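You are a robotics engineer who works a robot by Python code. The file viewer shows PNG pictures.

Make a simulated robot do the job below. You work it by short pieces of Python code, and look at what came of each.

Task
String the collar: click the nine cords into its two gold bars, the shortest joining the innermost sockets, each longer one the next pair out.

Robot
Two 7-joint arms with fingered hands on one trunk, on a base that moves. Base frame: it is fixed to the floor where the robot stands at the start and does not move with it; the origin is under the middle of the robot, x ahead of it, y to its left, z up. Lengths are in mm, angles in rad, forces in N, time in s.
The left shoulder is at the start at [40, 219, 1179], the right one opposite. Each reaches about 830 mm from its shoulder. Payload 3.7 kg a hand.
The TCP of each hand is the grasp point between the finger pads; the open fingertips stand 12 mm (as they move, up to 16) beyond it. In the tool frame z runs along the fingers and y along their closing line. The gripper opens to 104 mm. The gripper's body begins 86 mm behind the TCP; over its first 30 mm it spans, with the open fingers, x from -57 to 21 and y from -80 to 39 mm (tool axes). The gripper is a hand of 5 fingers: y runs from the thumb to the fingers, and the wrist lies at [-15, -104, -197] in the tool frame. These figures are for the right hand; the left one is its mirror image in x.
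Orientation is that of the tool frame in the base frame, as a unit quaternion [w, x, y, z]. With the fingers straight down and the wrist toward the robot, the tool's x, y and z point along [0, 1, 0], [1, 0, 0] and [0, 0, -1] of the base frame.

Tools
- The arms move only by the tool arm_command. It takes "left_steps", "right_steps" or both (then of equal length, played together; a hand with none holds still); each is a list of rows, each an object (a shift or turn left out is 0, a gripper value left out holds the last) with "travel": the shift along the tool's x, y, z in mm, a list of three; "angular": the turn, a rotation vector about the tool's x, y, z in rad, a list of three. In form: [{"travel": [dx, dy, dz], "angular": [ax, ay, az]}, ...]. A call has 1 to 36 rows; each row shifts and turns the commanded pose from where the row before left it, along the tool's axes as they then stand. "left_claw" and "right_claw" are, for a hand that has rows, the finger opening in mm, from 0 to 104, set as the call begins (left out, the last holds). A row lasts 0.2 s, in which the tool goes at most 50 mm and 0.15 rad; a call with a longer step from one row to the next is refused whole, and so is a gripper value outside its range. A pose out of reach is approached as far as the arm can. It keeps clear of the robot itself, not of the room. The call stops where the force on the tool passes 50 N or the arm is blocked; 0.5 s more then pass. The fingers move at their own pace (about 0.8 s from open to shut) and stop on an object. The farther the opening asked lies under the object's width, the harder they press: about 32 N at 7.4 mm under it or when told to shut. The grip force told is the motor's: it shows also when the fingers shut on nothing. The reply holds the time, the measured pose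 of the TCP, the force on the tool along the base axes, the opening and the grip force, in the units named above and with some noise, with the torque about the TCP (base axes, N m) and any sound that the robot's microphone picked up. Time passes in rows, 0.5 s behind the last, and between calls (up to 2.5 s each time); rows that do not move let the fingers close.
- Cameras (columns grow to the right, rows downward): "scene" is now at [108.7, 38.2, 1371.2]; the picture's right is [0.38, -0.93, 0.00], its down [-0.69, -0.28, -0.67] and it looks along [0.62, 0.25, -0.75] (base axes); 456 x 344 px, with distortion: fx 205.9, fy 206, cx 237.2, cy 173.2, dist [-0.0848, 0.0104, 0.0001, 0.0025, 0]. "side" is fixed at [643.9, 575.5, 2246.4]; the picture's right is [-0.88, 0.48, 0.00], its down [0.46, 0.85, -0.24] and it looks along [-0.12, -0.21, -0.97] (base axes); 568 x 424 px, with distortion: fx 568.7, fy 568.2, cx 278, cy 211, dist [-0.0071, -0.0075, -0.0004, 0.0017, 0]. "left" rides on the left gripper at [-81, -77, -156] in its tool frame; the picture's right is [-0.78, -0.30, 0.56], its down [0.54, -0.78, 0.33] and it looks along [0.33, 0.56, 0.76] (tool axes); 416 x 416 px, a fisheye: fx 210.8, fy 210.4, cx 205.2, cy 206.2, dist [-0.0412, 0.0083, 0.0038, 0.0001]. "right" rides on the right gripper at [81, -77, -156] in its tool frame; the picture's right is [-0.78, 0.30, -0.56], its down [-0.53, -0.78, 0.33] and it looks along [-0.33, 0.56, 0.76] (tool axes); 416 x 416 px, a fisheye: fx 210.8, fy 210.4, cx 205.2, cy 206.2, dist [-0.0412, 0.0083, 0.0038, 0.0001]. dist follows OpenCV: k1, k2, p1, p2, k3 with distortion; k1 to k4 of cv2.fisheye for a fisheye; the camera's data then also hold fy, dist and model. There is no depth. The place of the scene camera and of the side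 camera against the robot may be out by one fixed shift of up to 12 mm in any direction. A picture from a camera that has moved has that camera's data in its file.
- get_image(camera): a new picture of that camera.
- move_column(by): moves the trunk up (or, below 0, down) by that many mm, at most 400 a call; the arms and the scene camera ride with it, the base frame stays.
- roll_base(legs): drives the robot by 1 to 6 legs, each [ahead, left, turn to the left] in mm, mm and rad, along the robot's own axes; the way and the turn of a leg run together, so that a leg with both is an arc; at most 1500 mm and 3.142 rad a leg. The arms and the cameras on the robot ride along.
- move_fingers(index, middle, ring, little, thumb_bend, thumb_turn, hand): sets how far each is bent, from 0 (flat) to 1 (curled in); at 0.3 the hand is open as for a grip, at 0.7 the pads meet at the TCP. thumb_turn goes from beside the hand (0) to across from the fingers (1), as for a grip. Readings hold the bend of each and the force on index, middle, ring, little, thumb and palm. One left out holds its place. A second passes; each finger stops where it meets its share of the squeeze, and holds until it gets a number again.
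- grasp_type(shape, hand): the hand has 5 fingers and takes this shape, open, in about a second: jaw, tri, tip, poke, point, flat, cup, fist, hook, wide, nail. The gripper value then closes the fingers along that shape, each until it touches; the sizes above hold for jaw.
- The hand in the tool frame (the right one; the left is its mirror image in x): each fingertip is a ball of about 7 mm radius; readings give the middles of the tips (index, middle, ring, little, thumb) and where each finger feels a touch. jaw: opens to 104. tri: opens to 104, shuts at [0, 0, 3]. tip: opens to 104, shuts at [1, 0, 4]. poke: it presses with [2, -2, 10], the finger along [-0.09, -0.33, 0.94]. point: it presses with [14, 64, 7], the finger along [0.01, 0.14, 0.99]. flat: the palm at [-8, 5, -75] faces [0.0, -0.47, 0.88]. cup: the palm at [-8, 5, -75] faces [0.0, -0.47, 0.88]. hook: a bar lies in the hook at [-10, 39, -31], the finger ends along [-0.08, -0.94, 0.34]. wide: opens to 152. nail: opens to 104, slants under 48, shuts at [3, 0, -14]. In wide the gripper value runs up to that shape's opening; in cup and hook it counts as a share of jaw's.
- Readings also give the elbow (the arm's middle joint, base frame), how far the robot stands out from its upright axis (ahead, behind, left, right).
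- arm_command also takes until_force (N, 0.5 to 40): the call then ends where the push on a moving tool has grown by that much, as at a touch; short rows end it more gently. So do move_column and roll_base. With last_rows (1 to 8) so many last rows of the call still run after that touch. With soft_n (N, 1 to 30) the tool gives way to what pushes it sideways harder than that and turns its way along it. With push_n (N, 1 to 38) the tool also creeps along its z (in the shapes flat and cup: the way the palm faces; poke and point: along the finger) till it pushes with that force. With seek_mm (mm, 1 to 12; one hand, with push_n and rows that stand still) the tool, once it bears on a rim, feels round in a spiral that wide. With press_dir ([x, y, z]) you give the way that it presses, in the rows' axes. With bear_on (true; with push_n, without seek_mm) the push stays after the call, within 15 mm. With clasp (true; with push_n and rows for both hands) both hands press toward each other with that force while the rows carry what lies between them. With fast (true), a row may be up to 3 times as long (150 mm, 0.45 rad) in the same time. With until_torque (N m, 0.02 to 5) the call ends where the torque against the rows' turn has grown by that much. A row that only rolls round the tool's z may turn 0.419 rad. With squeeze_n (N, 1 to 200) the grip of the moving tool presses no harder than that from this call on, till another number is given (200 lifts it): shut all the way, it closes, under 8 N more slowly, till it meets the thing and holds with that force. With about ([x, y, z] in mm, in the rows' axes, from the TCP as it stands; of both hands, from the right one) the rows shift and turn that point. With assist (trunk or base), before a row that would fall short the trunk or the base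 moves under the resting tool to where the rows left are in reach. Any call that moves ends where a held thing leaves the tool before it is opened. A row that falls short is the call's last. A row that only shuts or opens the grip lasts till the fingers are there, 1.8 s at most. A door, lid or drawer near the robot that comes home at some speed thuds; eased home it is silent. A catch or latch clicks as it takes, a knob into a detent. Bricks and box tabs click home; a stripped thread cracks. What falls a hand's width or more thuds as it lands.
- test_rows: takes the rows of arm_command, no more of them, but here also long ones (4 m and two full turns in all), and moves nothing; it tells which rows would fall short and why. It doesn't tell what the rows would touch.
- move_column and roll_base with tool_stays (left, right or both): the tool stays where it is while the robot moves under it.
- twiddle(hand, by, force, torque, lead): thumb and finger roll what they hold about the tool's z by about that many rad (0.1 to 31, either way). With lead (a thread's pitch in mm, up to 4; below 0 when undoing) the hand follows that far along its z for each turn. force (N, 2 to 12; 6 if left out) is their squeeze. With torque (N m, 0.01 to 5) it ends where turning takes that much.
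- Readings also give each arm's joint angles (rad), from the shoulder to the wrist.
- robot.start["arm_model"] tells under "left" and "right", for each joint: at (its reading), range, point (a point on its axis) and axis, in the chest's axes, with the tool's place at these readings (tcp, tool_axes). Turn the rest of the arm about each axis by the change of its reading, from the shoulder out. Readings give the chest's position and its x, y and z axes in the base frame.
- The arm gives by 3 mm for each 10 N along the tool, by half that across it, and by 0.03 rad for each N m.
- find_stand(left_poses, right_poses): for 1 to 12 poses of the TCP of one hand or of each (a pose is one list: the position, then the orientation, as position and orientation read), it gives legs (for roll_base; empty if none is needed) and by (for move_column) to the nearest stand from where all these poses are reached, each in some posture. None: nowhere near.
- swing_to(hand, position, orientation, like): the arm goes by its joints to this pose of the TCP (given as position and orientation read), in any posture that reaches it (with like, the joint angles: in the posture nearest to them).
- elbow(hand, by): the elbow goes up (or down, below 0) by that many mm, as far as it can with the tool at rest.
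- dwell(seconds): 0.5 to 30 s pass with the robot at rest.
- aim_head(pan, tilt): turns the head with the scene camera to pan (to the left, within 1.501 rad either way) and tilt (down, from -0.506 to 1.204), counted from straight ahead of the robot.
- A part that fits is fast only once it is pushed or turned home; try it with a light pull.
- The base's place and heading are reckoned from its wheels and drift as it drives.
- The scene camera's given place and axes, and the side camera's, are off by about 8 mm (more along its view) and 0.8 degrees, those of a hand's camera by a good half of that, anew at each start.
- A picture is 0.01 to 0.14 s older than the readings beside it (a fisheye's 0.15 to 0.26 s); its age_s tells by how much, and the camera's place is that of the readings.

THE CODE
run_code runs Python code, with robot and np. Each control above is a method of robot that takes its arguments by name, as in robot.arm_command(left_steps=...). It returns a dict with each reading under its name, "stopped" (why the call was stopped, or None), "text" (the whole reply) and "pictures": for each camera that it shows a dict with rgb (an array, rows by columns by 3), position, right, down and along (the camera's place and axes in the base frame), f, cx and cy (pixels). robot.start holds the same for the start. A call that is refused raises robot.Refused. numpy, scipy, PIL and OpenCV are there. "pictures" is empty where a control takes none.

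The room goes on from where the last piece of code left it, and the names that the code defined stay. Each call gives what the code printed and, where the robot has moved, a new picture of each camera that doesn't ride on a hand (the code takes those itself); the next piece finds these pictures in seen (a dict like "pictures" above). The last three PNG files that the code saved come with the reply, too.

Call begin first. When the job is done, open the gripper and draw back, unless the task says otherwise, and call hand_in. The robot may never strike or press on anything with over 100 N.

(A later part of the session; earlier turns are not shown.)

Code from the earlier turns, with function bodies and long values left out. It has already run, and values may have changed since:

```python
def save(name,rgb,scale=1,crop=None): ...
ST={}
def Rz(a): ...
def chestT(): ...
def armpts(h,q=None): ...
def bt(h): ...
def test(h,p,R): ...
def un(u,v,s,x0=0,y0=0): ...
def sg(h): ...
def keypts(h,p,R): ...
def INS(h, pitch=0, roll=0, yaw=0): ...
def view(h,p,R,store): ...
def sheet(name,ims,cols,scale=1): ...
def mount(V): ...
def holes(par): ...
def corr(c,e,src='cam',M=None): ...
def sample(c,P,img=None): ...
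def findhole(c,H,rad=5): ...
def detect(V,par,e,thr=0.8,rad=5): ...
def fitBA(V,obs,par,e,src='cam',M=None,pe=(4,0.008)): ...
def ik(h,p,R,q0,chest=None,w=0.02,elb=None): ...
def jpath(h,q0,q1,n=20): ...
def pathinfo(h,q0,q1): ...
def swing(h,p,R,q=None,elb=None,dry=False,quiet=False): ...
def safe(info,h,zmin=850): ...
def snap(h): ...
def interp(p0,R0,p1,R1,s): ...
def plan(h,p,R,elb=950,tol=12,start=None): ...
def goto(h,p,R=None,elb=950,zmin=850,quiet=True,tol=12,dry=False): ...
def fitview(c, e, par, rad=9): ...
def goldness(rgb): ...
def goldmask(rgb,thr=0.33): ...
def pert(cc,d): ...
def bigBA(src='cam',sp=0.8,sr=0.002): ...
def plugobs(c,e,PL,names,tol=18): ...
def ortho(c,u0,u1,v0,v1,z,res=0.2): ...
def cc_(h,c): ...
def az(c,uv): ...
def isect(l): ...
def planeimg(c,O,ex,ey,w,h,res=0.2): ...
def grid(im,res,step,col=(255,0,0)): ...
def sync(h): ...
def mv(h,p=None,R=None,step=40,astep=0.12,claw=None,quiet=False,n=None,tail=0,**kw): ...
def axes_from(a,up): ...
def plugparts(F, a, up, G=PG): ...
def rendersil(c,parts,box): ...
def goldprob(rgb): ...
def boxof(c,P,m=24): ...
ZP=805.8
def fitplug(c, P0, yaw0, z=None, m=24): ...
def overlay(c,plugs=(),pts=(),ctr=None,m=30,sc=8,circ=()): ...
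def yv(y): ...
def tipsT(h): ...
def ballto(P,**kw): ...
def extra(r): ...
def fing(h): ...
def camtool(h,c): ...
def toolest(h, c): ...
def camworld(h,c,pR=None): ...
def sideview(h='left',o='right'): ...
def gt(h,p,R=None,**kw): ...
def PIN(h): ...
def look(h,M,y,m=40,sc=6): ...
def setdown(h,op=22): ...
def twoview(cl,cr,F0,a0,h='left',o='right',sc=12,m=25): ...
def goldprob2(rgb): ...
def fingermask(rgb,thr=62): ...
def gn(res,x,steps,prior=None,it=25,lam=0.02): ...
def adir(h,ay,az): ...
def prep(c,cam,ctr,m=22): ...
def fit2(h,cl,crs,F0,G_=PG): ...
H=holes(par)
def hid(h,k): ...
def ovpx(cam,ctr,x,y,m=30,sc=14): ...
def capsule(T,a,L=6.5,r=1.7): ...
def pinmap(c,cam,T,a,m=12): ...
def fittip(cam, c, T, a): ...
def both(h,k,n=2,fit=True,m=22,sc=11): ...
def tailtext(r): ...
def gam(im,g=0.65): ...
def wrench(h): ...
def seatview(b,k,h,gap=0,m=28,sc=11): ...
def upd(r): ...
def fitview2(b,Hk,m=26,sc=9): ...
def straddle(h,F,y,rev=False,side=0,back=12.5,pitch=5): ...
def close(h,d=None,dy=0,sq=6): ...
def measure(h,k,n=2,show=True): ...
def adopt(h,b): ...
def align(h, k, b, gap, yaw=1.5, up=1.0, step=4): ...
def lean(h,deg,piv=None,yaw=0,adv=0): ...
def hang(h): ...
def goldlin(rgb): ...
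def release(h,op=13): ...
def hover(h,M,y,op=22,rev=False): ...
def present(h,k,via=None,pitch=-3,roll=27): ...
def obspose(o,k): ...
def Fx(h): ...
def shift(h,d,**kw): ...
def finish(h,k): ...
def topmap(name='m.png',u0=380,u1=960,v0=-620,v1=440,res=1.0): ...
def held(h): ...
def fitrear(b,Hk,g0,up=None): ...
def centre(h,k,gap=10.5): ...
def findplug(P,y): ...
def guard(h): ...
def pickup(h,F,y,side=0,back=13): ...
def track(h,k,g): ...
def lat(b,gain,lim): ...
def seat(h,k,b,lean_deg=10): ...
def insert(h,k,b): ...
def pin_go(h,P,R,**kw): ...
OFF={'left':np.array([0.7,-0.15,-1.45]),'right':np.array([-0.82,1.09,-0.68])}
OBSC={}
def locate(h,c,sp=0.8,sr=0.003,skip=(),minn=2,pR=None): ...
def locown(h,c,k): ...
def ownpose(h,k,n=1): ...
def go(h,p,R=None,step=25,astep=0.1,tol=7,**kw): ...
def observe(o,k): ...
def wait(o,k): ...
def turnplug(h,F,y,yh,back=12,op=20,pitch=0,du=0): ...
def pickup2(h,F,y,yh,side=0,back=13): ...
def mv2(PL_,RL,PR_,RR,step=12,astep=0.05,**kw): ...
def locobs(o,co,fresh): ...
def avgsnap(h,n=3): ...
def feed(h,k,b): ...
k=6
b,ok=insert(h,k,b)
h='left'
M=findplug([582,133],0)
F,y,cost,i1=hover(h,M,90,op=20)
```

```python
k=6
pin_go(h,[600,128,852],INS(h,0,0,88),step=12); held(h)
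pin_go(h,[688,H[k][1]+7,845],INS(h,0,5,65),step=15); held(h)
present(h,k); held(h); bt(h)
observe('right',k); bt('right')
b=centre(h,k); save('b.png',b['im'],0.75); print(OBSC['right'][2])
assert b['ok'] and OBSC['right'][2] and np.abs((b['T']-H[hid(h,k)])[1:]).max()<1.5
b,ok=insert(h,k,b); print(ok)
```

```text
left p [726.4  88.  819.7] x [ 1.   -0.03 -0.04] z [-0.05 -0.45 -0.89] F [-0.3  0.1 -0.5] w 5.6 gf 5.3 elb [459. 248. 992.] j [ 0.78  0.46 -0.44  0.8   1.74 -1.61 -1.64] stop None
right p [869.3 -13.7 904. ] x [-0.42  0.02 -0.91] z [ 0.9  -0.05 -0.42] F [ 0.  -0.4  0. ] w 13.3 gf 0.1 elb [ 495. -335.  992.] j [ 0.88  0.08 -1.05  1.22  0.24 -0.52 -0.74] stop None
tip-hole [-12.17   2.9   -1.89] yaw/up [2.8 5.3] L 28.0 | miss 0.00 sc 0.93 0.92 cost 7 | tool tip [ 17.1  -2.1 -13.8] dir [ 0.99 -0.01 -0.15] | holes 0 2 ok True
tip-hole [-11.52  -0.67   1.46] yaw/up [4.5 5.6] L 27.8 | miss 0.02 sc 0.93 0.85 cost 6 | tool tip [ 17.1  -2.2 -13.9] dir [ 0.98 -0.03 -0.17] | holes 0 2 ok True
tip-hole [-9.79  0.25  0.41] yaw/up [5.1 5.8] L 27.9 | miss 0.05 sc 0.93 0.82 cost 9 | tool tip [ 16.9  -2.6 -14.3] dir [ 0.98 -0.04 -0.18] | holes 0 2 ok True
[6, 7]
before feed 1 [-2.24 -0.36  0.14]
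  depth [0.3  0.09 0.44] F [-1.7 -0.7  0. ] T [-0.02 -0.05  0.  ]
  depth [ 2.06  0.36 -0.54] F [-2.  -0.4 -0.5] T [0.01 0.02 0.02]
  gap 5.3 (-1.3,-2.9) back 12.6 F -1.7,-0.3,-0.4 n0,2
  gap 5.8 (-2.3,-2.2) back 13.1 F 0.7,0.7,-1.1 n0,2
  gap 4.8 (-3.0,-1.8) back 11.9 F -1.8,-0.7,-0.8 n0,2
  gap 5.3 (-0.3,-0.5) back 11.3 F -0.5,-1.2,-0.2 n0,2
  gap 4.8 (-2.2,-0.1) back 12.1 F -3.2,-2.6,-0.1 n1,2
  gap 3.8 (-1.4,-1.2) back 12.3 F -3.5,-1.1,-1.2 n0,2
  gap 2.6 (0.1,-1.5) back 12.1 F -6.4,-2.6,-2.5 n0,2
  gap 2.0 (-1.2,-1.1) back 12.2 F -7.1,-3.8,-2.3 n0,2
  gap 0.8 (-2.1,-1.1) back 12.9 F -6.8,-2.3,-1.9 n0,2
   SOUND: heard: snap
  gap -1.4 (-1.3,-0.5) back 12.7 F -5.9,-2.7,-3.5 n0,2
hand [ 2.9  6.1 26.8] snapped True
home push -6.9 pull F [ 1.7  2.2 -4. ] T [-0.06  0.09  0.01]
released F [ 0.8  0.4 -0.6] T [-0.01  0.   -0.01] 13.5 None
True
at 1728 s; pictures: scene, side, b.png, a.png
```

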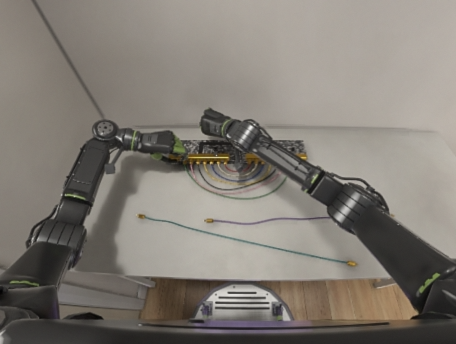

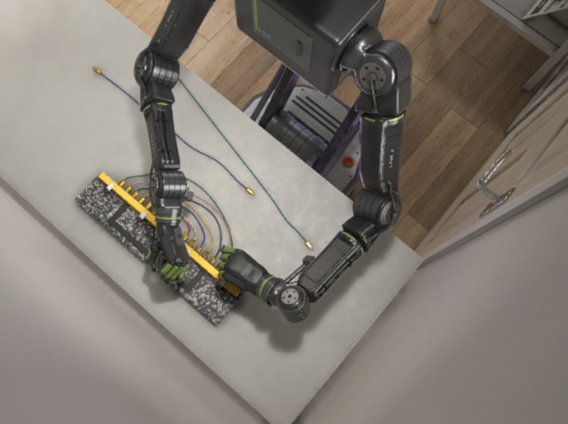

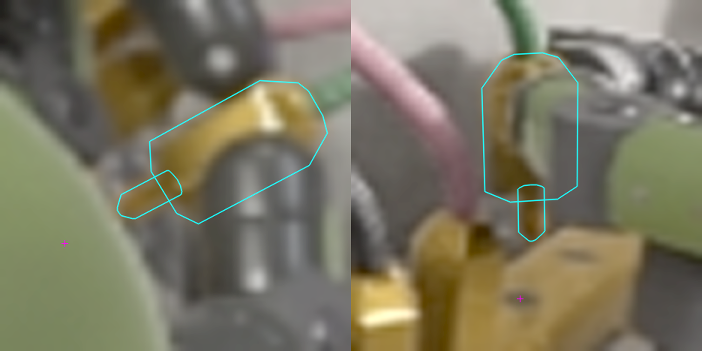

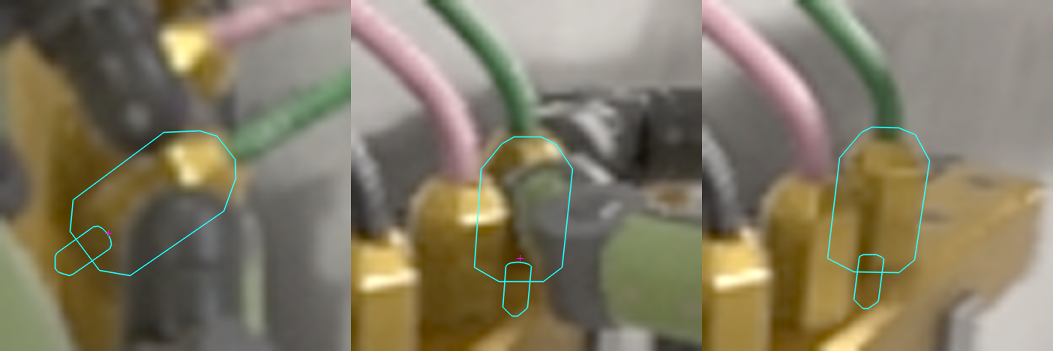

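```python
wait('right',6); go('right',[770,-230,930],INS('right',35,0,-40),tol=12)
go('left',[735,120,910],INS('left',25,12,5)); go('left',[800,30,935],INS('left',45,0,20),tol=12)
h='right'; go(h,[680,-400,890],INS(h,10,0,-80)); M=findplug([560,-550],0); go(h,[600,-510,870],INS(h,0,0,-88))
F,y,cost,i1=hover(h,M,-89,op=20); guard(h); bt(h); save('b.png',i1)
assert cost<0.16 and abs(y+89)<10
pickup(h,F,y); bt(h)
```

```text
side camera plug [ 426. -388.  806.] off 210.0
right p [ 483.8 -431.3  846.1] x [-0.03  1.   -0.01] z [ 0.   -0.01 -1.  ] F [-0.6 -0.9  0.3] w 18.3 gf 0.0 elb [ 101. -499.  963.] j [-0.64  0.56  0.42  2.51  0.6  -1.27  0.2 ] stop None
[]
Traceback (most recent call last):
  File "code152", line 4, in <module>
    F,y,cost,i1=hover(h,M,-89,op=20); guard(h); bt(h); save('b.png',i1)
                ~~~~~^^^^^^^^^^^^^^^
  File "code87", line 21, in hover
    go(h,np.r_[M[:2],ZP]-Rg@(PIN(h)+np.array([-12*s,19,42])),Rg,claw=op,tail=1)
    ~~^^^^^^^^^^^^^^^^^^^^^^^^^^^^^^^^^^^^^^^^^^^^^^^^^^^^^^^^^^^^^^^^^^^^^^^^^
  File "code112", line 39, in go
    if np.linalg.norm(poseT(h)[0]-pi)>tol: bt(h); print(tailtext(r)); raise RuntimeError('fell short')
                                                                      ^^^^^^^^^^^^^^^^^^^^^^^^^^^^^^^^
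RuntimeError: fell short
at 1747 s; pictures: scene, side
```

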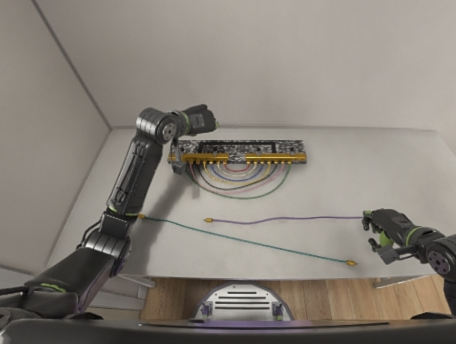

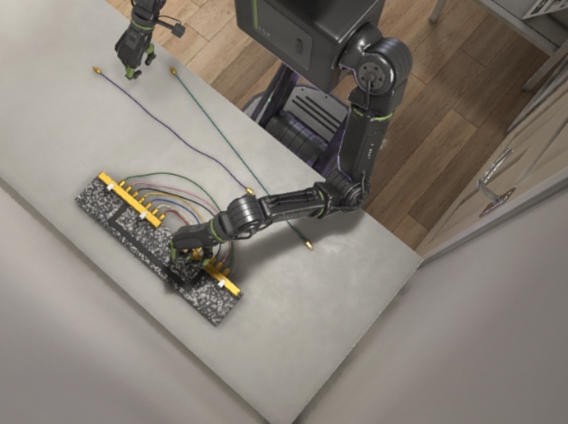

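```python
go(h,[560,-510,855],INS(h,0,0,-88))
F,y,cost,i1=hover(h,np.array([560,-549,ZP]),-89,op=20); guard(h); bt(h); save('b.png',i1)
assert cost<0.16 and abs(y+89)<10
pickup(h,F,y); bt(h)
```

```text
hover [ 558.8 -560.2  805.8] -88.6 0.13 off [-1.7 -4.1 -0.6]
right p [ 539.5 -544.7  833.4] x [-0.01  1.    0.  ] z [ 0.  0. -1.] F [ 0.3 -0.3  0.1] w 18.3 gf 0.0 elb [ 148. -541.  974.] j [-0.52  0.72  0.56  2.11  0.89 -1.16 -0.02] stop None
straddle [ 559.6 -559.7  805.8] -87.8 0.072 plug off pinch (tool) [-0.4  0.7 -0. ] z 798.9 None
z at table 793.0 w 6.4 touch [[1.7, 3.8, -10.0], [2.9, -5.3, -10.4]]
right p [ 557.5 -549.   804. ] x [-0.02  1.    0.  ] z [-0.  0. -1.] F [-0.2  0.1  0.5] w 6.4 gf 5.9 elb [ 162. -542.  973.] j [-0.44  0.73  0.46  1.99  0.87 -1.09 -0.06] stop None
at 1761 s; pictures: scene, side, b.png, a.png
```

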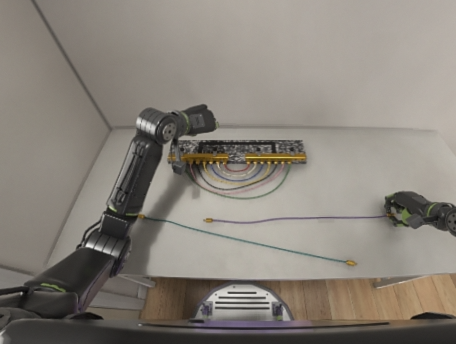

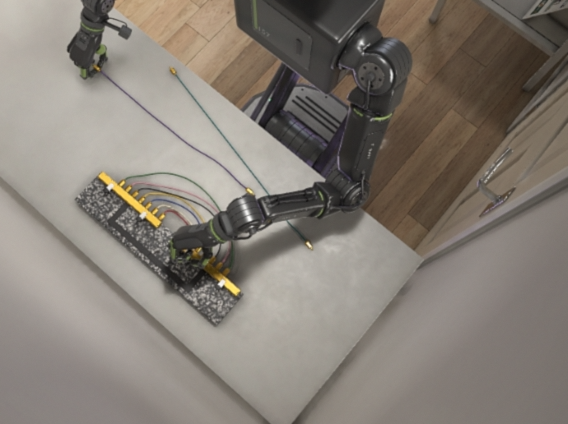

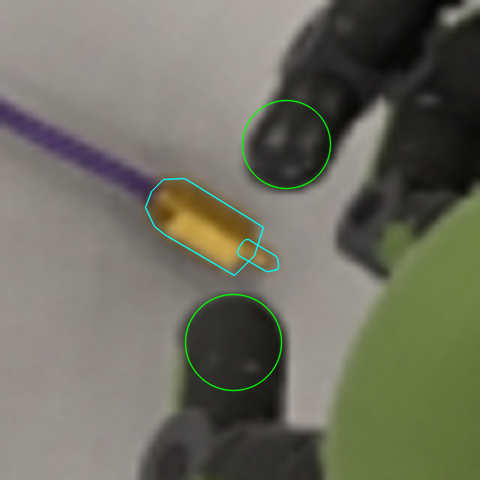

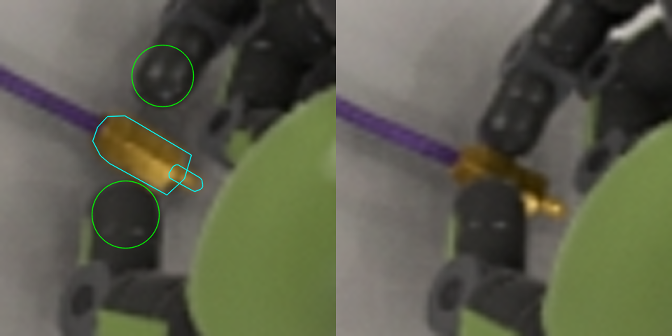

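```python
k=7
pin_go(h,[600,-515,850],INS(h,0,0,-78),step=12); held(h)
pin_go(h,[680,-420,855],INS(h,0,0,-58),step=15); held(h)
pin_go(h,[697,H[9+k][1]-5,845],INS(h,0,5,-45),step=15); held(h)
present(h,k); held(h); bt(h)
observe('left',k); bt('left')
b=centre(h,k); save('a.png',b['im']); print(OBSC['left'][2]); topmap('m.png',400,900,-620,300,0.8)
```

```text
right p [ 728.8 -281.1  819.2] x [-1.   -0.03  0.05] z [-0.06  0.45 -0.89] F [ 0.2  0.6 -0.2] w 5.9 gf 5.4 elb [ 464. -447.  984.] j [ 0.76  0.41 -0.38  0.82  1.67 -1.61 -1.61] stop None
left p [ 863.7 -180.9  907.3] x [0.42 0.02 0.91] z [ 0.9   0.05 -0.42] F [-0.   0.2 -0.1] w 13.6 gf 0.0 elb [475. 120. 964.] j [ 0.77  0.06 -0.87  1.29  0.3  -0.57 -0.98] stop None
tip-hole [-10.22  -3.5   -2.44] yaw/up [-2.6  4.3] L 28.5 | miss 0.10 sc 0.93 0.89 cost 4 | tool tip [-18.2  -2.1 -12.7] dir [-0.99 -0.01 -0.14] | holes 0 1 ok True
tip-hole [-12.63   2.12   1.09] yaw/up [-2.6  6.1] L 27.4 | miss 0.14 sc 0.92 0.86 cost 4 | tool tip [-17.2  -2.2 -14.1] dir [-0.99  0.01 -0.17] | holes 0 1 ok True
tip-hole [-10.21  -0.4   -0.37] yaw/up [-4.6  6.4] L 27.8 | miss 0.14 sc 0.90 0.84 cost 4 | tool tip [-17.5  -2.7 -13.6] dir [-0.98 -0.02 -0.19] | holes 0 1 ok True
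[16]
at 1792 s; pictures: scene, side, a.png, m.png
```

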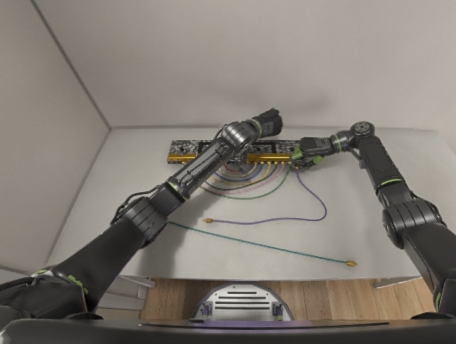

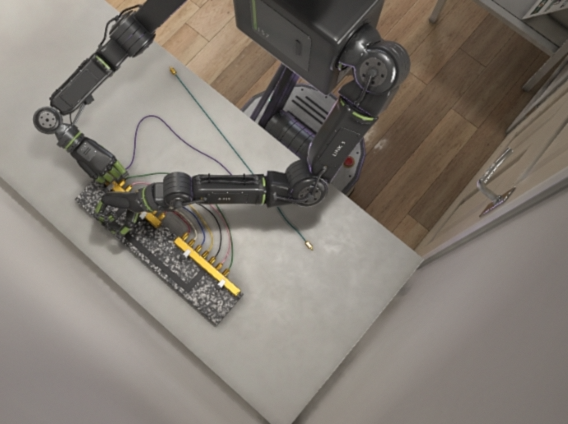

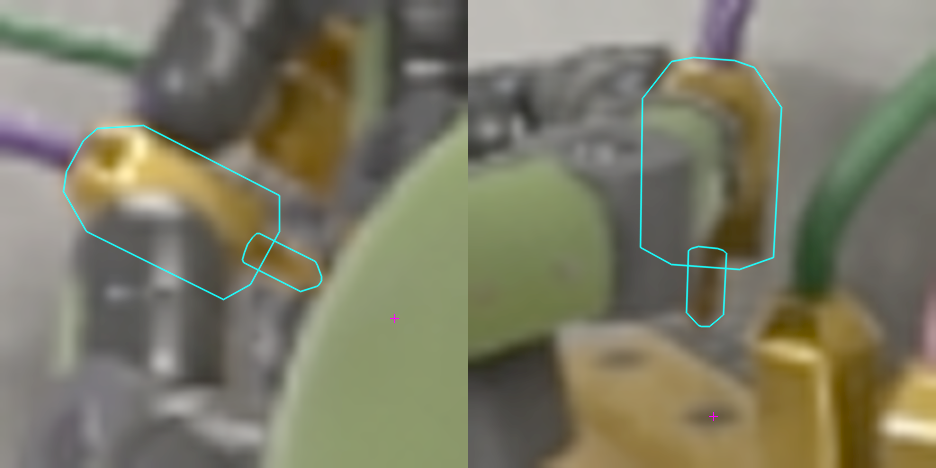

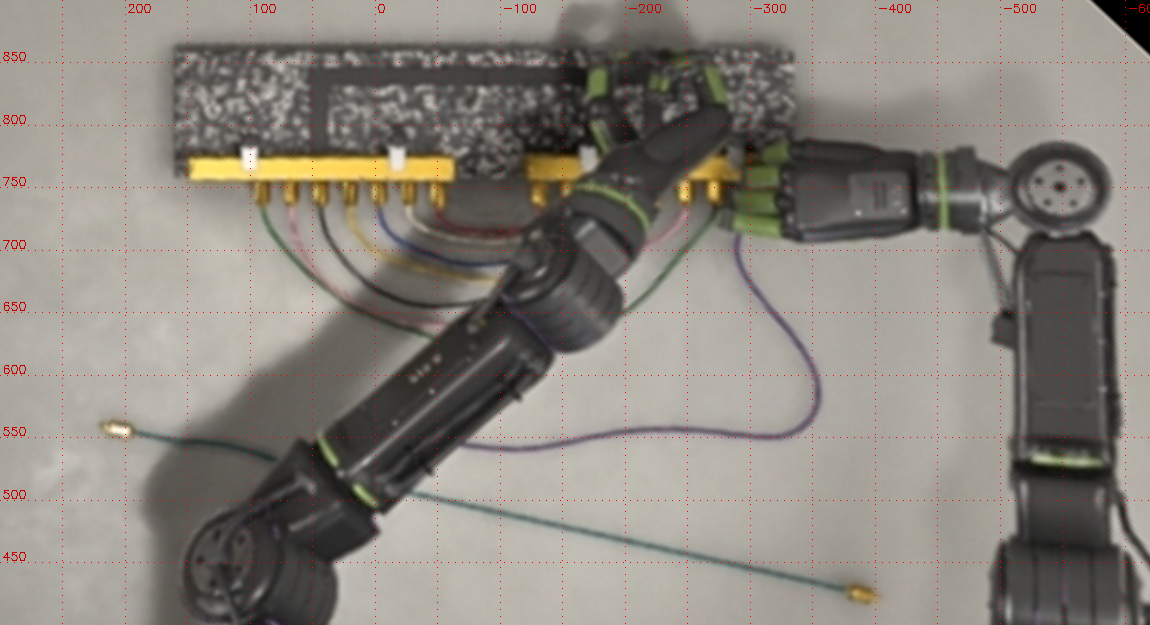

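```python
b,ok=insert(h,k,b); print(ok)
```

```text
before feed 1 [-1.98 -0.07  0.22]
  depth [ 0.32 -0.76  0.87] F [-0.2  0.4 -0.4] T [ 0.01 -0.02 -0.02]
  depth [ 1.45 -1.24  1.33] F [-0.4  0.5 -0.9] T [-0.02  0.03  0.01]
  depth [ 2.54 -1.5   0.93] F [ 0.3 -0.3 -0.3] T [0.02 0.01 0.02]
  depth [ 1.98 -1.34  1.01] F [-1.2  0.5 -0.2] T [-0.04 -0.01  0.02]
  depth [ 3.52 -0.83  0.43] F [-2.2  0.1 -0.4] T [ 0.03 -0.02  0.  ]
  gap 5.0 (1.5,-1.9) back 12.0 F -2.0,0.1,-0.8 n0,1
  gap 5.6 (1.2,-1.9) back 11.7 F -1.0,0.3,-1.4 n1,1
  gap 5.8 (2.9,0.5) back 9.5 F -1.2,0.3,0.0 n0,1
  gap 5.0 (0.5,-0.3) back 10.9 F -3.2,0.9,-0.7 n0,1
  gap 4.9 (0.8,-1.4) back 11.3 F -2.2,3.0,-0.3 n1,1
  gap 4.3 (0.5,-1.4) back 10.9 F -4.2,3.6,-0.9 n0,1
  gap 2.8 (0.8,-0.4) back 11.3 F -6.2,3.9,-2.6 n0,1
  gap 2.4 (0.2,-1.3) back 10.4 F -5.4,2.7,-1.9 n0,1
  gap 1.3 (2.8,-0.1) back 9.9 F -4.4,1.9,-3.0 n0,1
   SOUND: heard: snap
  gap -0.3 (0.4,-1.1) back 10.3 F -5.5,2.5,-1.1 n0,1
hand [-3.   6.1 27. ] snapped True
home push -5.1 pull F [ 1.9  2.7 -3.6] T [ 0.03  0.04 -0.03]
released F [-0.2 -0.1  0.3] T [ 0.02 -0.02 -0.01] 13.6 None
True
at 1829 s; pictures: scene, side, a.png
```

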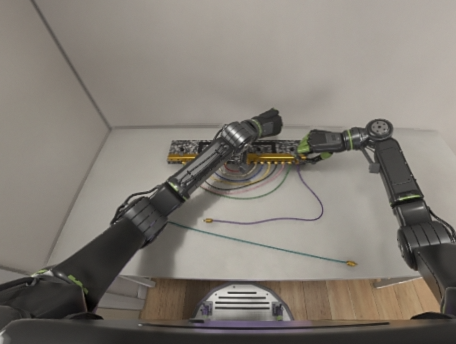

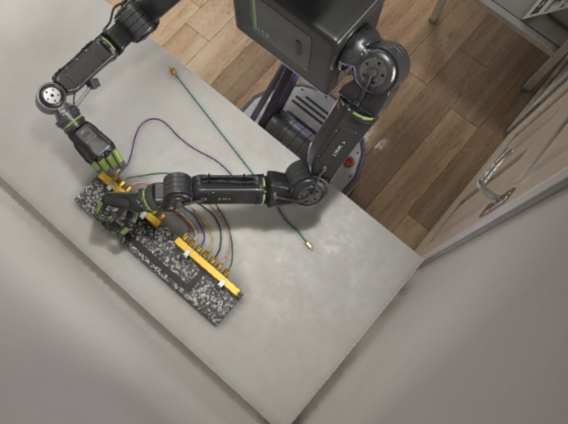

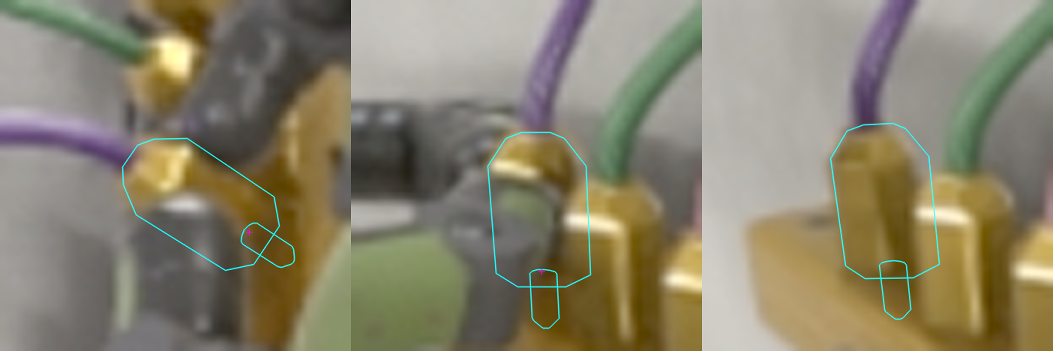

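```python
def locown(h,c,k):
    p0,R0=toolest(h,c); return p0+OFF[h],R0,[],0
wait('left',7); go('left',[760,-10,925],INS('left',35,0,35),tol=12)
go('right',[735,-310,910],INS('right',25,12,-5)); go('right',[800,-240,938],INS('right',45,0,-20),tol=12)
h='left'; go(h,[650,0,885],INS(h,10,0,80)); go(h,[590,-5,860],INS(h,0,0,90))
F,y,cost,i1=hover(h,np.array([548,-2,ZP]),90,op=20); guard(h); bt(h); save('b.png',i1)
assert cost<0.15 and abs(y-90)<12
pickup(h,F,y); bt(h)
```

```text
hover [549.6   5.1 805.8] 89.4 0.078 off [ 0.4  0.7 -2. ]
left p [528.7 -10.1 832.1] x [0. 1. 0.] z [ 0.  0. -1.] F [-0.1  0.5  0.2] w 19.0 gf 0.0 elb [340. 267. 925.] j [ 0.31  0.55 -1.03  2.4  -0.02 -1.76  1.1 ] stop None
straddle [549.1   5.4 805.8] 89.1 0.048 plug off pinch (tool) [-0.   1.1  0. ] z 797.2 None
z at table 793.2 w 5.9 touch [[-1.6, 3.5, -9.1], [-1.1, -6.4, -9.9]]
left p [548.2  -4.8 803.2] x [0.01 1.   0.  ] z [ 0.  0. -1.] F [-0.3 -0.8 -0.2] w 5.9 gf 6.1 elb [338. 275. 927.] j [ 0.31  0.59 -1.02  2.3  -0.01 -1.62  1.11] stop None
at 1854 s; pictures: scene, side, b.png, a.png
```

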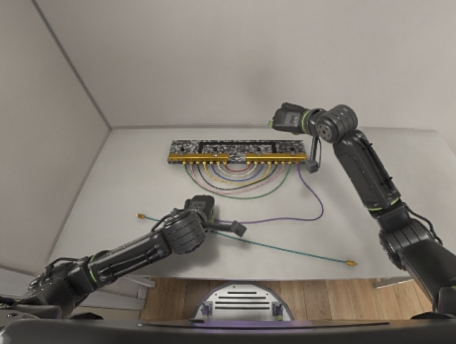

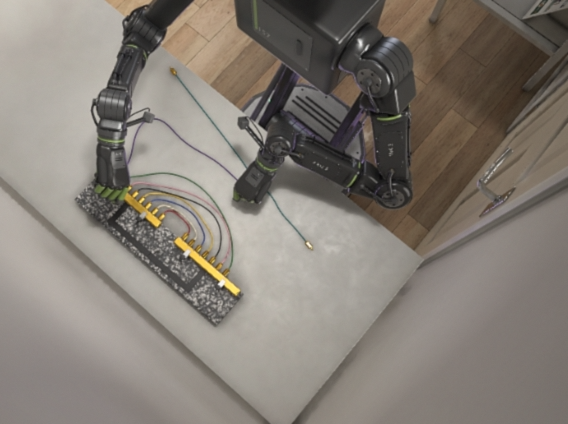

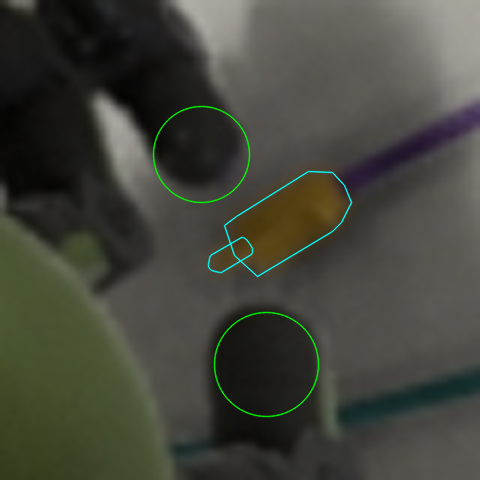

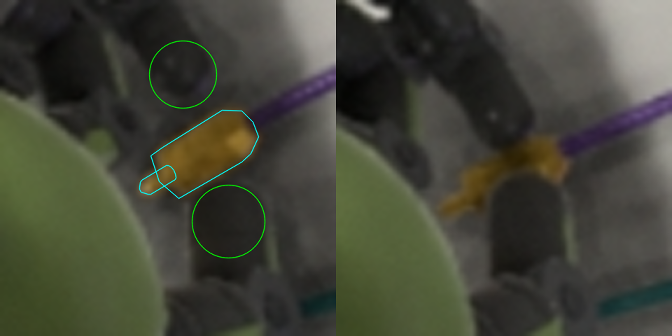

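```python
k=7
pin_go(h,[555,30,840],INS(h,0,0,90),step=10); held(h)
pin_go(h,[585,120,842],INS(h,0,0,88),step=15); held(h)
pin_go(h,[688,H[k][1]+7,845],INS(h,0,5,65),step=15); held(h)
present(h,k); held(h); bt(h)
observe('right',k); bt('right')
b=centre(h,k); save('b.png',b['im'],0.75); print(OBSC['right'][2])
assert b['ok'] and OBSC['right'][2] and np.abs((b['T']-H[hid(h,k)])[1:]).max()<1.5
b,ok=insert(h,k,b); print(ok)
```

```text
left p [726.1 110.9 820. ] x [ 1.   -0.03 -0.05] z [-0.06 -0.45 -0.89] F [ 0.2  0.  -0.4] w 5.0 gf 6.2 elb [466. 246. 996.] j [ 0.79  0.45 -0.34  0.72  1.66 -1.69 -1.69] stop None
right p [865.1  11.2 906.5] x [-0.42  0.01 -0.91] z [ 0.91 -0.05 -0.42] F [ 0.5  0.7 -0.7] w 13.6 gf 0.0 elb [ 486. -303.  978.] j [ 0.83 -0.02 -0.95  1.17  0.21 -0.54 -0.84] stop None
tip-hole [-12.42   4.03  -2.04] yaw/up [3.4 4.7] L 27.7 | miss 0.30 sc 0.94 0.92 cost 6 | tool tip [ 16.6  -2.1 -13.8] dir [ 0.99 -0.02 -0.16] | holes 0 2 ok True
tip-hole [-9.83 -0.39  0.22] yaw/up [3.  6.4] L 27.7 | miss 0.19 sc 0.91 0.79 cost 6 | tool tip [ 16.3  -1.8 -14.6] dir [ 0.98  0.   -0.18] | holes 0 1 ok True
[7]
before feed 5 [-3.37 -0.65  0.18]
  depth [-0.03  1.22  0.8 ] F [-1.4 -0.4 -0.7] T [ 0.02 -0.01  0.02]
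  depth [ 1.48  1.29 -0.12] F [-0.7 -0.9  0.8] T [-0.03  0.    0.03]
  depth [ 2.53 -0.3   0.21] F [-2.   0.2 -0.3] T [ 0.01 -0.01 -0.01]
  gap 5.1 (-2.5,-2.5) back 11.7 F -1.7,-0.2,0.2 n0,1
  gap 5.0 (-2.0,-3.6) back 11.8 F -0.8,-0.7,-0.7 n0,1
  gap 5.2 (-1.2,-0.3) back 11.7 F -2.8,0.7,-2.4 n0,1
  gap 5.1 (-0.5,-0.7) back 10.8 F -3.5,-0.0,-0.9 n0,1
  gap 4.3 (0.1,-1.4) back 10.6 F -3.5,-1.1,-0.5 n0,1
  gap 3.4 (-1.4,-2.0) back 10.5 F -4.9,-1.3,-2.0 n0,1
  gap 2.9 (-0.4,-1.9) back 10.8 F -6.6,-2.1,-2.1 n0,1
  gap 1.9 (0.8,-1.8) back 10.6 F -7.4,-2.4,-2.6 n0,1
  gap -0.0 (-0.4,-1.2) back 10.5 F -5.9,-1.3,-3.0 n0,1
  gap 0.0 (-0.2,-1.1) back 10.3 F -6.8,-2.0,-2.9 n0,1
   SOUND: heard: snap
  gap -0.9 (-0.6,-1.2) back 10.3 F -6.9,-2.0,-1.9 n0,1
hand [ 2.8  5.6 27.2] snapped True
home push -7.8 pull F [ 2.1  0.6 -3.9] T [-0.06  0.03  0.  ]
released F [0.1 0.3 0.4] T [-0.   -0.01  0.04] 14.0 None
True
at 1930 s; pictures: scene, side, b.png, a.png
```

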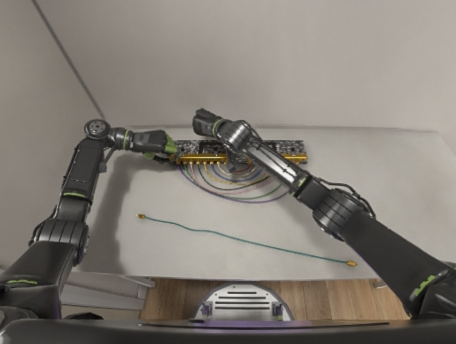

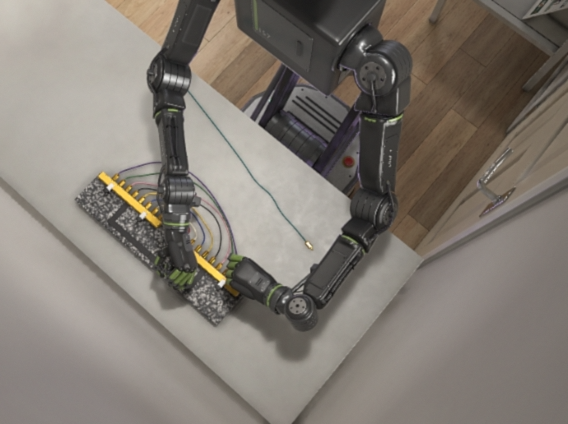

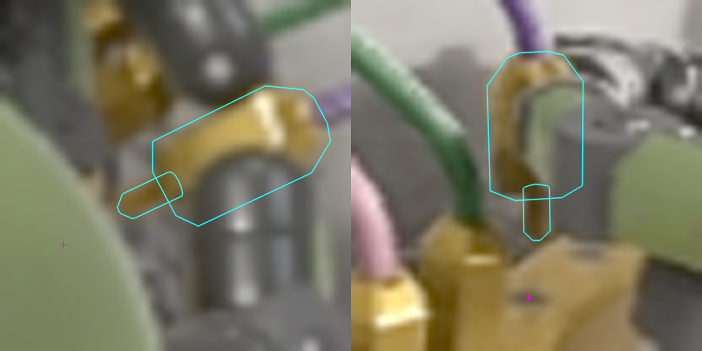

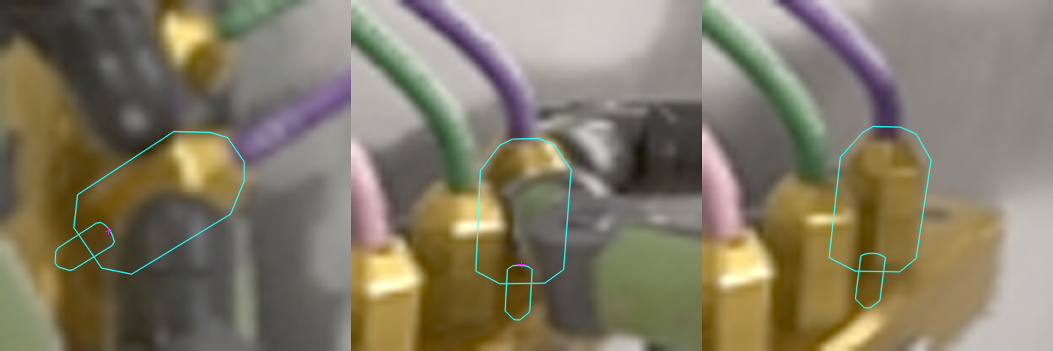

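```python
wait('right',7); go('right',[800,-200,938],INS('right',45,0,-20),tol=12)
h='left'; go(h,[690,170,885],INS(h,10,10,40)); go(h,[620,195,865],INS(h,0,0,77)); bt(h)
F,y,cost,i1=hover(h,np.array([557,205,ZP]),77,op=20); guard(h); bt(h); save('b.png',i1)
assert cost<0.15 and abs(y-77)<12
pickup(h,F,y); bt(h)
```

```text
left p [619.7 196.3 864.1] x [ 0.22  0.97 -0.  ] z [ 0. -0. -1.] F [-0.2 -0.5 -0.7] w 14.0 gf 0.0 elb [270. 298. 928.] j [ 0.01  0.62  0.1   2.15  0.69 -1.45  0.07] stop None
hover [561.3 213.5 805.8] 75.5 0.064 off [ 0.5  0.4 -1.9]
left p [536.8 200.  831.7] x [ 0.23  0.97 -0.  ] z [ 0. -0. -1.] F [0.5 0.7 0.5] w 19.0 gf 0.1 elb [165. 289. 931.] j [-0.38  0.58  0.27  2.34  0.69 -1.31  0.01] stop None
straddle [561.3 213.4 805.8] 76.6 0.054 plug off pinch (tool) [-0.8  2.2 -0. ] z 798.7 None
z at table 792.5 w 5.9 touch [[-1.8, 4.3, -8.8], [-2.1, -6.5, -10.3]]
left p [560.5 203.8 803.5] x [ 0.24  0.97 -0.01] z [-0. -0. -1.] F [ 0.8 -0.1  0.3] w 5.9 gf 6.0 elb [182. 290. 926.] j [-0.32  0.58  0.2   2.21  0.67 -1.24 -0.04] stop None
at 1950 s; pictures: scene, side, b.png, a.png
```

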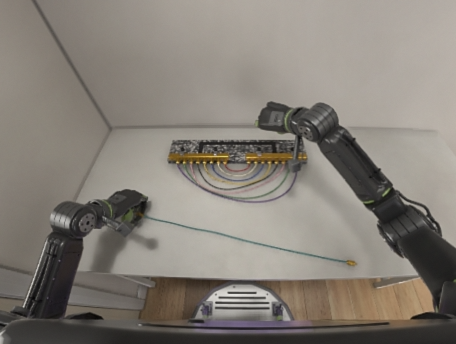

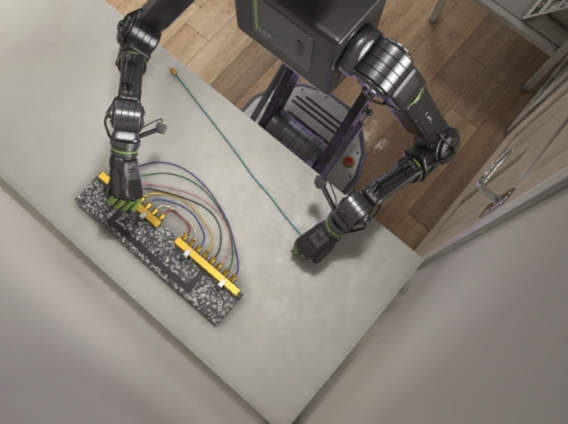

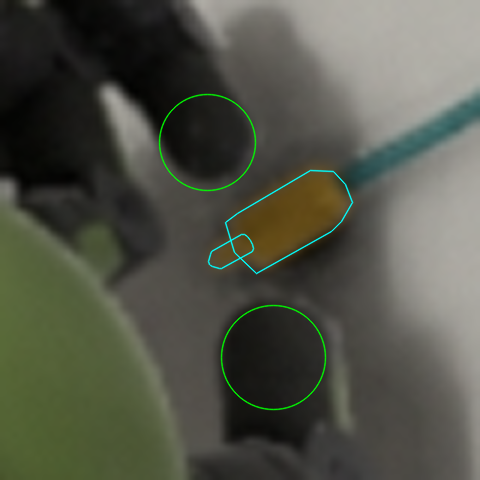

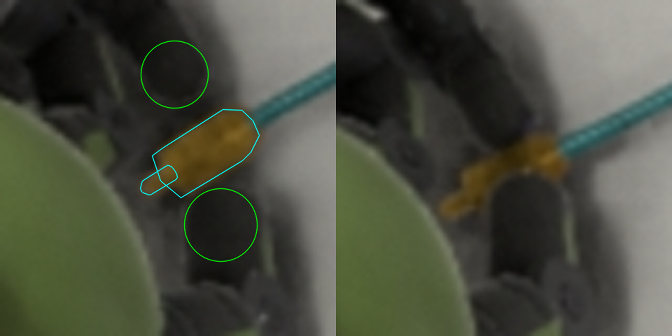

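```python
pin_go(h,[590,220,840],INS(h,0,0,76),step=8); held(h)
pin_go(h,[650,250,840],INS(h,0,0,76),step=8); held(h); bt(h)
pin_go(h,[690,275,840],INS(h,0,0,76),step=8); held(h); bt(h)
topmap('m.png',380,900,-480,460,0.85)
```

```text
left p [651.5 253.6 826. ] x [0.24 0.97 0.  ] z [ 0.  0. -1.] F [ 0.2 -0.2  0. ] w 6.0 gf 6.1 elb [271. 315. 939.] j [ 0.03  0.68  0.11  1.9   0.79 -1.28 -0.12] stop None
left p [691.4 278.4 826.2] x [0.24 0.97 0.  ] z [ 0.  0. -1.] F [ 0.1 -0.2  0.2] w 5.7 gf 6.2 elb [311. 315. 947.] j [ 0.18  0.69  0.06  1.71  0.83 -1.26 -0.2 ] stop None
at 1956 s; pictures: scene, side, m.png
```

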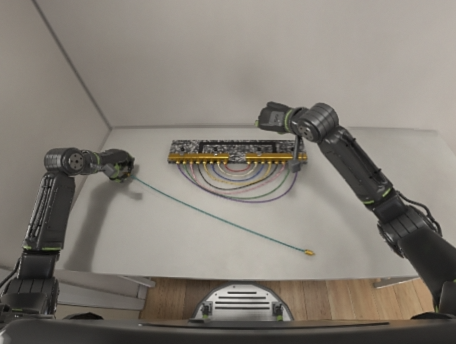

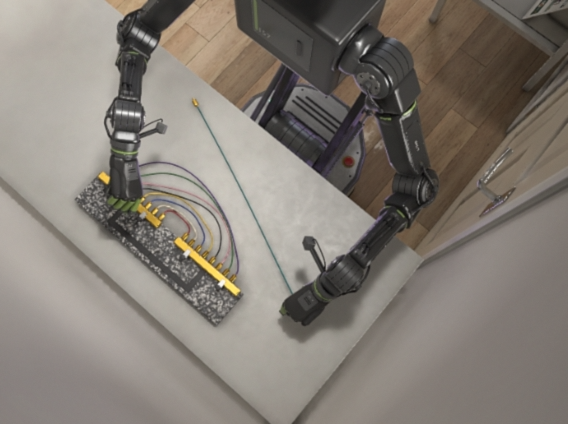

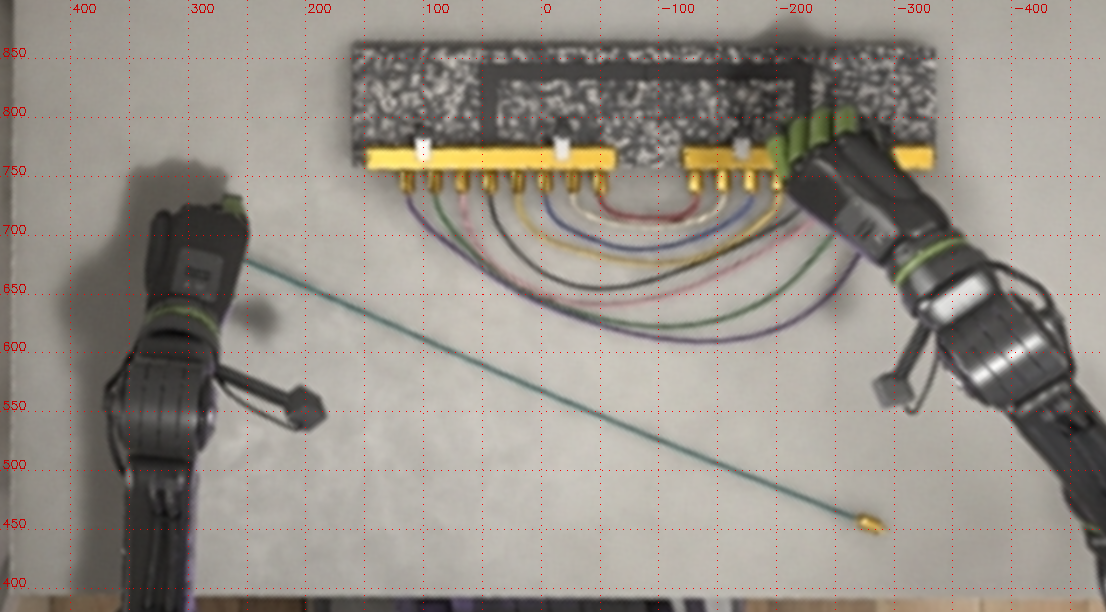

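```python
print(ST['trunk travel left (down, up)'],chestT()[0])
for P,yy in(([455,-280,ZP],-111),([475,-235,ZP],-117),([495,-200,ZP],-120)):
  for cz in(1182,1232):
    Rg=INS('right',0,0,yy)
    for off in([-12,19,42],[-6,8,30],[0,0,0]):
        q,e,pts=ik('right',np.array(P)-Rg@(PIN('right')+np.array(off)),Rg,[0,0.7,-0.7,2.3,0.1,-1.5,1.0],chest=[207,-107,cz],elb=950); print(P[:2],cz,off,q.round(2),round(e,1),pts[3].round(0),pts[5].round(0))
```

```text
[-421.0, 51.0] [ 207.86 -106.57 1182.  ]
[455, -280] 1182 [-12, 19, 42] [-0.07  0.46 -0.98  2.5  -0.53 -2.    1.18] 30.5 [ 236. -452.  890.] [ 351. -212. 1013.]
[455, -280] 1182 [-6, 8, 30] [ 0.15  0.65 -1.17  2.5  -0.3  -2.    1.47] 23.0 [ 293. -506.  923.] [ 356. -231. 1005.]
[455, -280] 1182 [0, 0, 0] [ 0.12  0.8  -1.18  2.5  -0.26 -1.82  1.57] 0.0 [ 282. -542.  950.] [ 351. -259.  989.]
[455, -280] 1232 [-12, 19, 42] [-0.39  0.45 -0.73  2.48 -0.55 -1.63  1.1 ] 0.0 [ 149. -454.  956.] [ 338. -241. 1031.]
[455, -280] 1232 [-6, 8, 30] [-0.39  0.47 -0.68  2.44 -0.5  -1.57  1.11] 0.0 [ 150. -461.  960.] [ 346. -251. 1019.]
[455, -280] 1232 [0, 0, 0] [-0.43  0.47 -0.62  2.35 -0.49 -1.44  1.13] 0.0 [ 140. -462.  964.] [ 351. -259.  989.]
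[475, -235] 1182 [-12, 19, 42] [-0.12  0.23 -0.9   2.47 -0.66 -2.    1.05] 0.0 [ 220. -384.  870.] [ 362. -184. 1031.]
[475, -235] 1182 [-6, 8, 30] [-0.05  0.34 -0.93  2.45 -0.54 -2.    1.17] 0.0 [ 241. -417.  877.] [ 369. -195. 1019.]
[475, -235] 1182 [0, 0, 0] [ 0.2   0.55 -1.19  2.39 -0.29 -2.    1.57] 0.0 [ 308. -478.  909.] [ 374. -204.  989.]
[475, -235] 1232 [-12, 19, 42] [ 0.08  0.45 -1.15  2.35 -0.42 -1.98  1.48] 0.0 [ 278. -451.  941.] [ 362. -184. 1031.]
[475, -235] 1232 [-6, 8, 30] [ 0.12  0.51 -1.17  2.32 -0.36 -1.93  1.54] 0.0 [ 288. -468.  950.] [ 369. -195. 1019.]
[475, -235] 1232 [0, 0, 0] [ 0.03  0.53 -1.09  2.24 -0.39 -1.79  1.53] 0.0 [ 264. -473.  950.] [ 374. -204.  989.]
[495, -200] 1182 [-12, 19, 42] [-0.52 -0.39 -0.64  2.34 -1.05 -1.47  0.6 ] 0.0 [ 117. -196.  923.] [ 385. -143. 1031.]
[495, -200] 1182 [-6, 8, 30] [-0.04  0.14 -0.9   2.32 -0.65 -2.    1.1 ] 0.0 [ 244. -356.  866.] [ 392. -154. 1019.]
[495, -200] 1182 [0, 0, 0] [ 0.09  0.32 -1.03  2.27 -0.45 -2.    1.37] 0.0 [ 283. -410.  877.] [ 396. -163.  989.]
[495, -200] 1232 [-12, 19, 42] [ 0.07  0.26 -1.08  2.22 -0.51 -2.    1.39] 0.0 [ 276. -394.  923.] [ 385. -143. 1031.]
[495, -200] 1232 [-6, 8, 30] [ 0.18  0.36 -1.17  2.21 -0.37 -2.    1.54] 0.0 [ 308. -423.  935.] [ 392. -154. 1019.]
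[495, -200] 1232 [0, 0, 0] [ 0.25  0.44 -1.26  2.13 -0.28 -1.92  1.69] 0.0 [ 325. -445.  948.] [ 396. -163.  989.]
at 1956 s; pictures: none, as the robot has not moved
```

```python
k=8
pin_go(h,[760,292,840],INS(h,0,0,72),step=8); held(h); bt(h)
pin_go(h,[680,225,845],INS(h,0,0,65),step=12); held(h)
pin_go(h,[688,H[k][1]+9,845],INS(h,0,5,55),step=12); held(h)
present(h,k); held(h); bt(h)
observe('right',k); bt('right')
b=centre(h,k); save('a.png',b['im']); print(OBSC['right'][2]); topmap('m.png',380,900,-480,460,0.85)
```

```text
left p [762.5 293.6 825. ] x [ 0.31  0.95 -0.  ] z [ 0. -0. -1.] F [-0.8 -0.7 -0.1] w 5.7 gf 6.2 elb [376. 303. 969.] j [ 0.48  0.65 -0.07  1.34  0.88 -1.22 -0.41] stop None
left p [726.6 132.  820.6] x [ 1.   -0.03 -0.04] z [-0.05 -0.45 -0.89] F [-0.8 -0.3 -1.2] w 5.7 gf 6.1 elb [ 469.  246. 1002.] j [ 0.82  0.45 -0.27  0.64  1.58 -1.74 -1.74] stop None
right p [866.4  34.6 907.6] x [-0.42  0.02 -0.91] z [ 0.91 -0.05 -0.42] F [ 0.6  0.1 -0.5] w 13.6 gf 0.1 elb [ 501. -290.  997.] j [ 0.9  -0.06 -1.05  1.09  0.16 -0.52 -0.69] stop None
tip-hole [-11.41   0.86  -0.96] yaw/up [1.6 4.5] L 27.7 | miss 0.12 sc 0.92 0.93 cost 8 | tool tip [ 16.   -1.9 -13.8] dir [ 0.99  0.   -0.14] | holes 0 1 ok True
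tip-hole [-10.61   1.21  -0.23] yaw/up [1.8 5. ] L 28.0 | miss 0.05 sc 0.91 0.92 cost 7 | tool tip [ 16.3  -1.9 -14.3] dir [ 0.99  0.   -0.14] | holes 0 1 ok True
tip-hole [-11.18  -0.43   0.48] yaw/up [2. 5.] L 27.9 | miss 0.01 sc 0.92 0.91 cost 7 | tool tip [ 16.4  -1.8 -14.2] dir [ 0.99 -0.   -0.15] | holes 0 1 ok True
[8]
at 1987 s; pictures: scene, side, a.png, m.png
```

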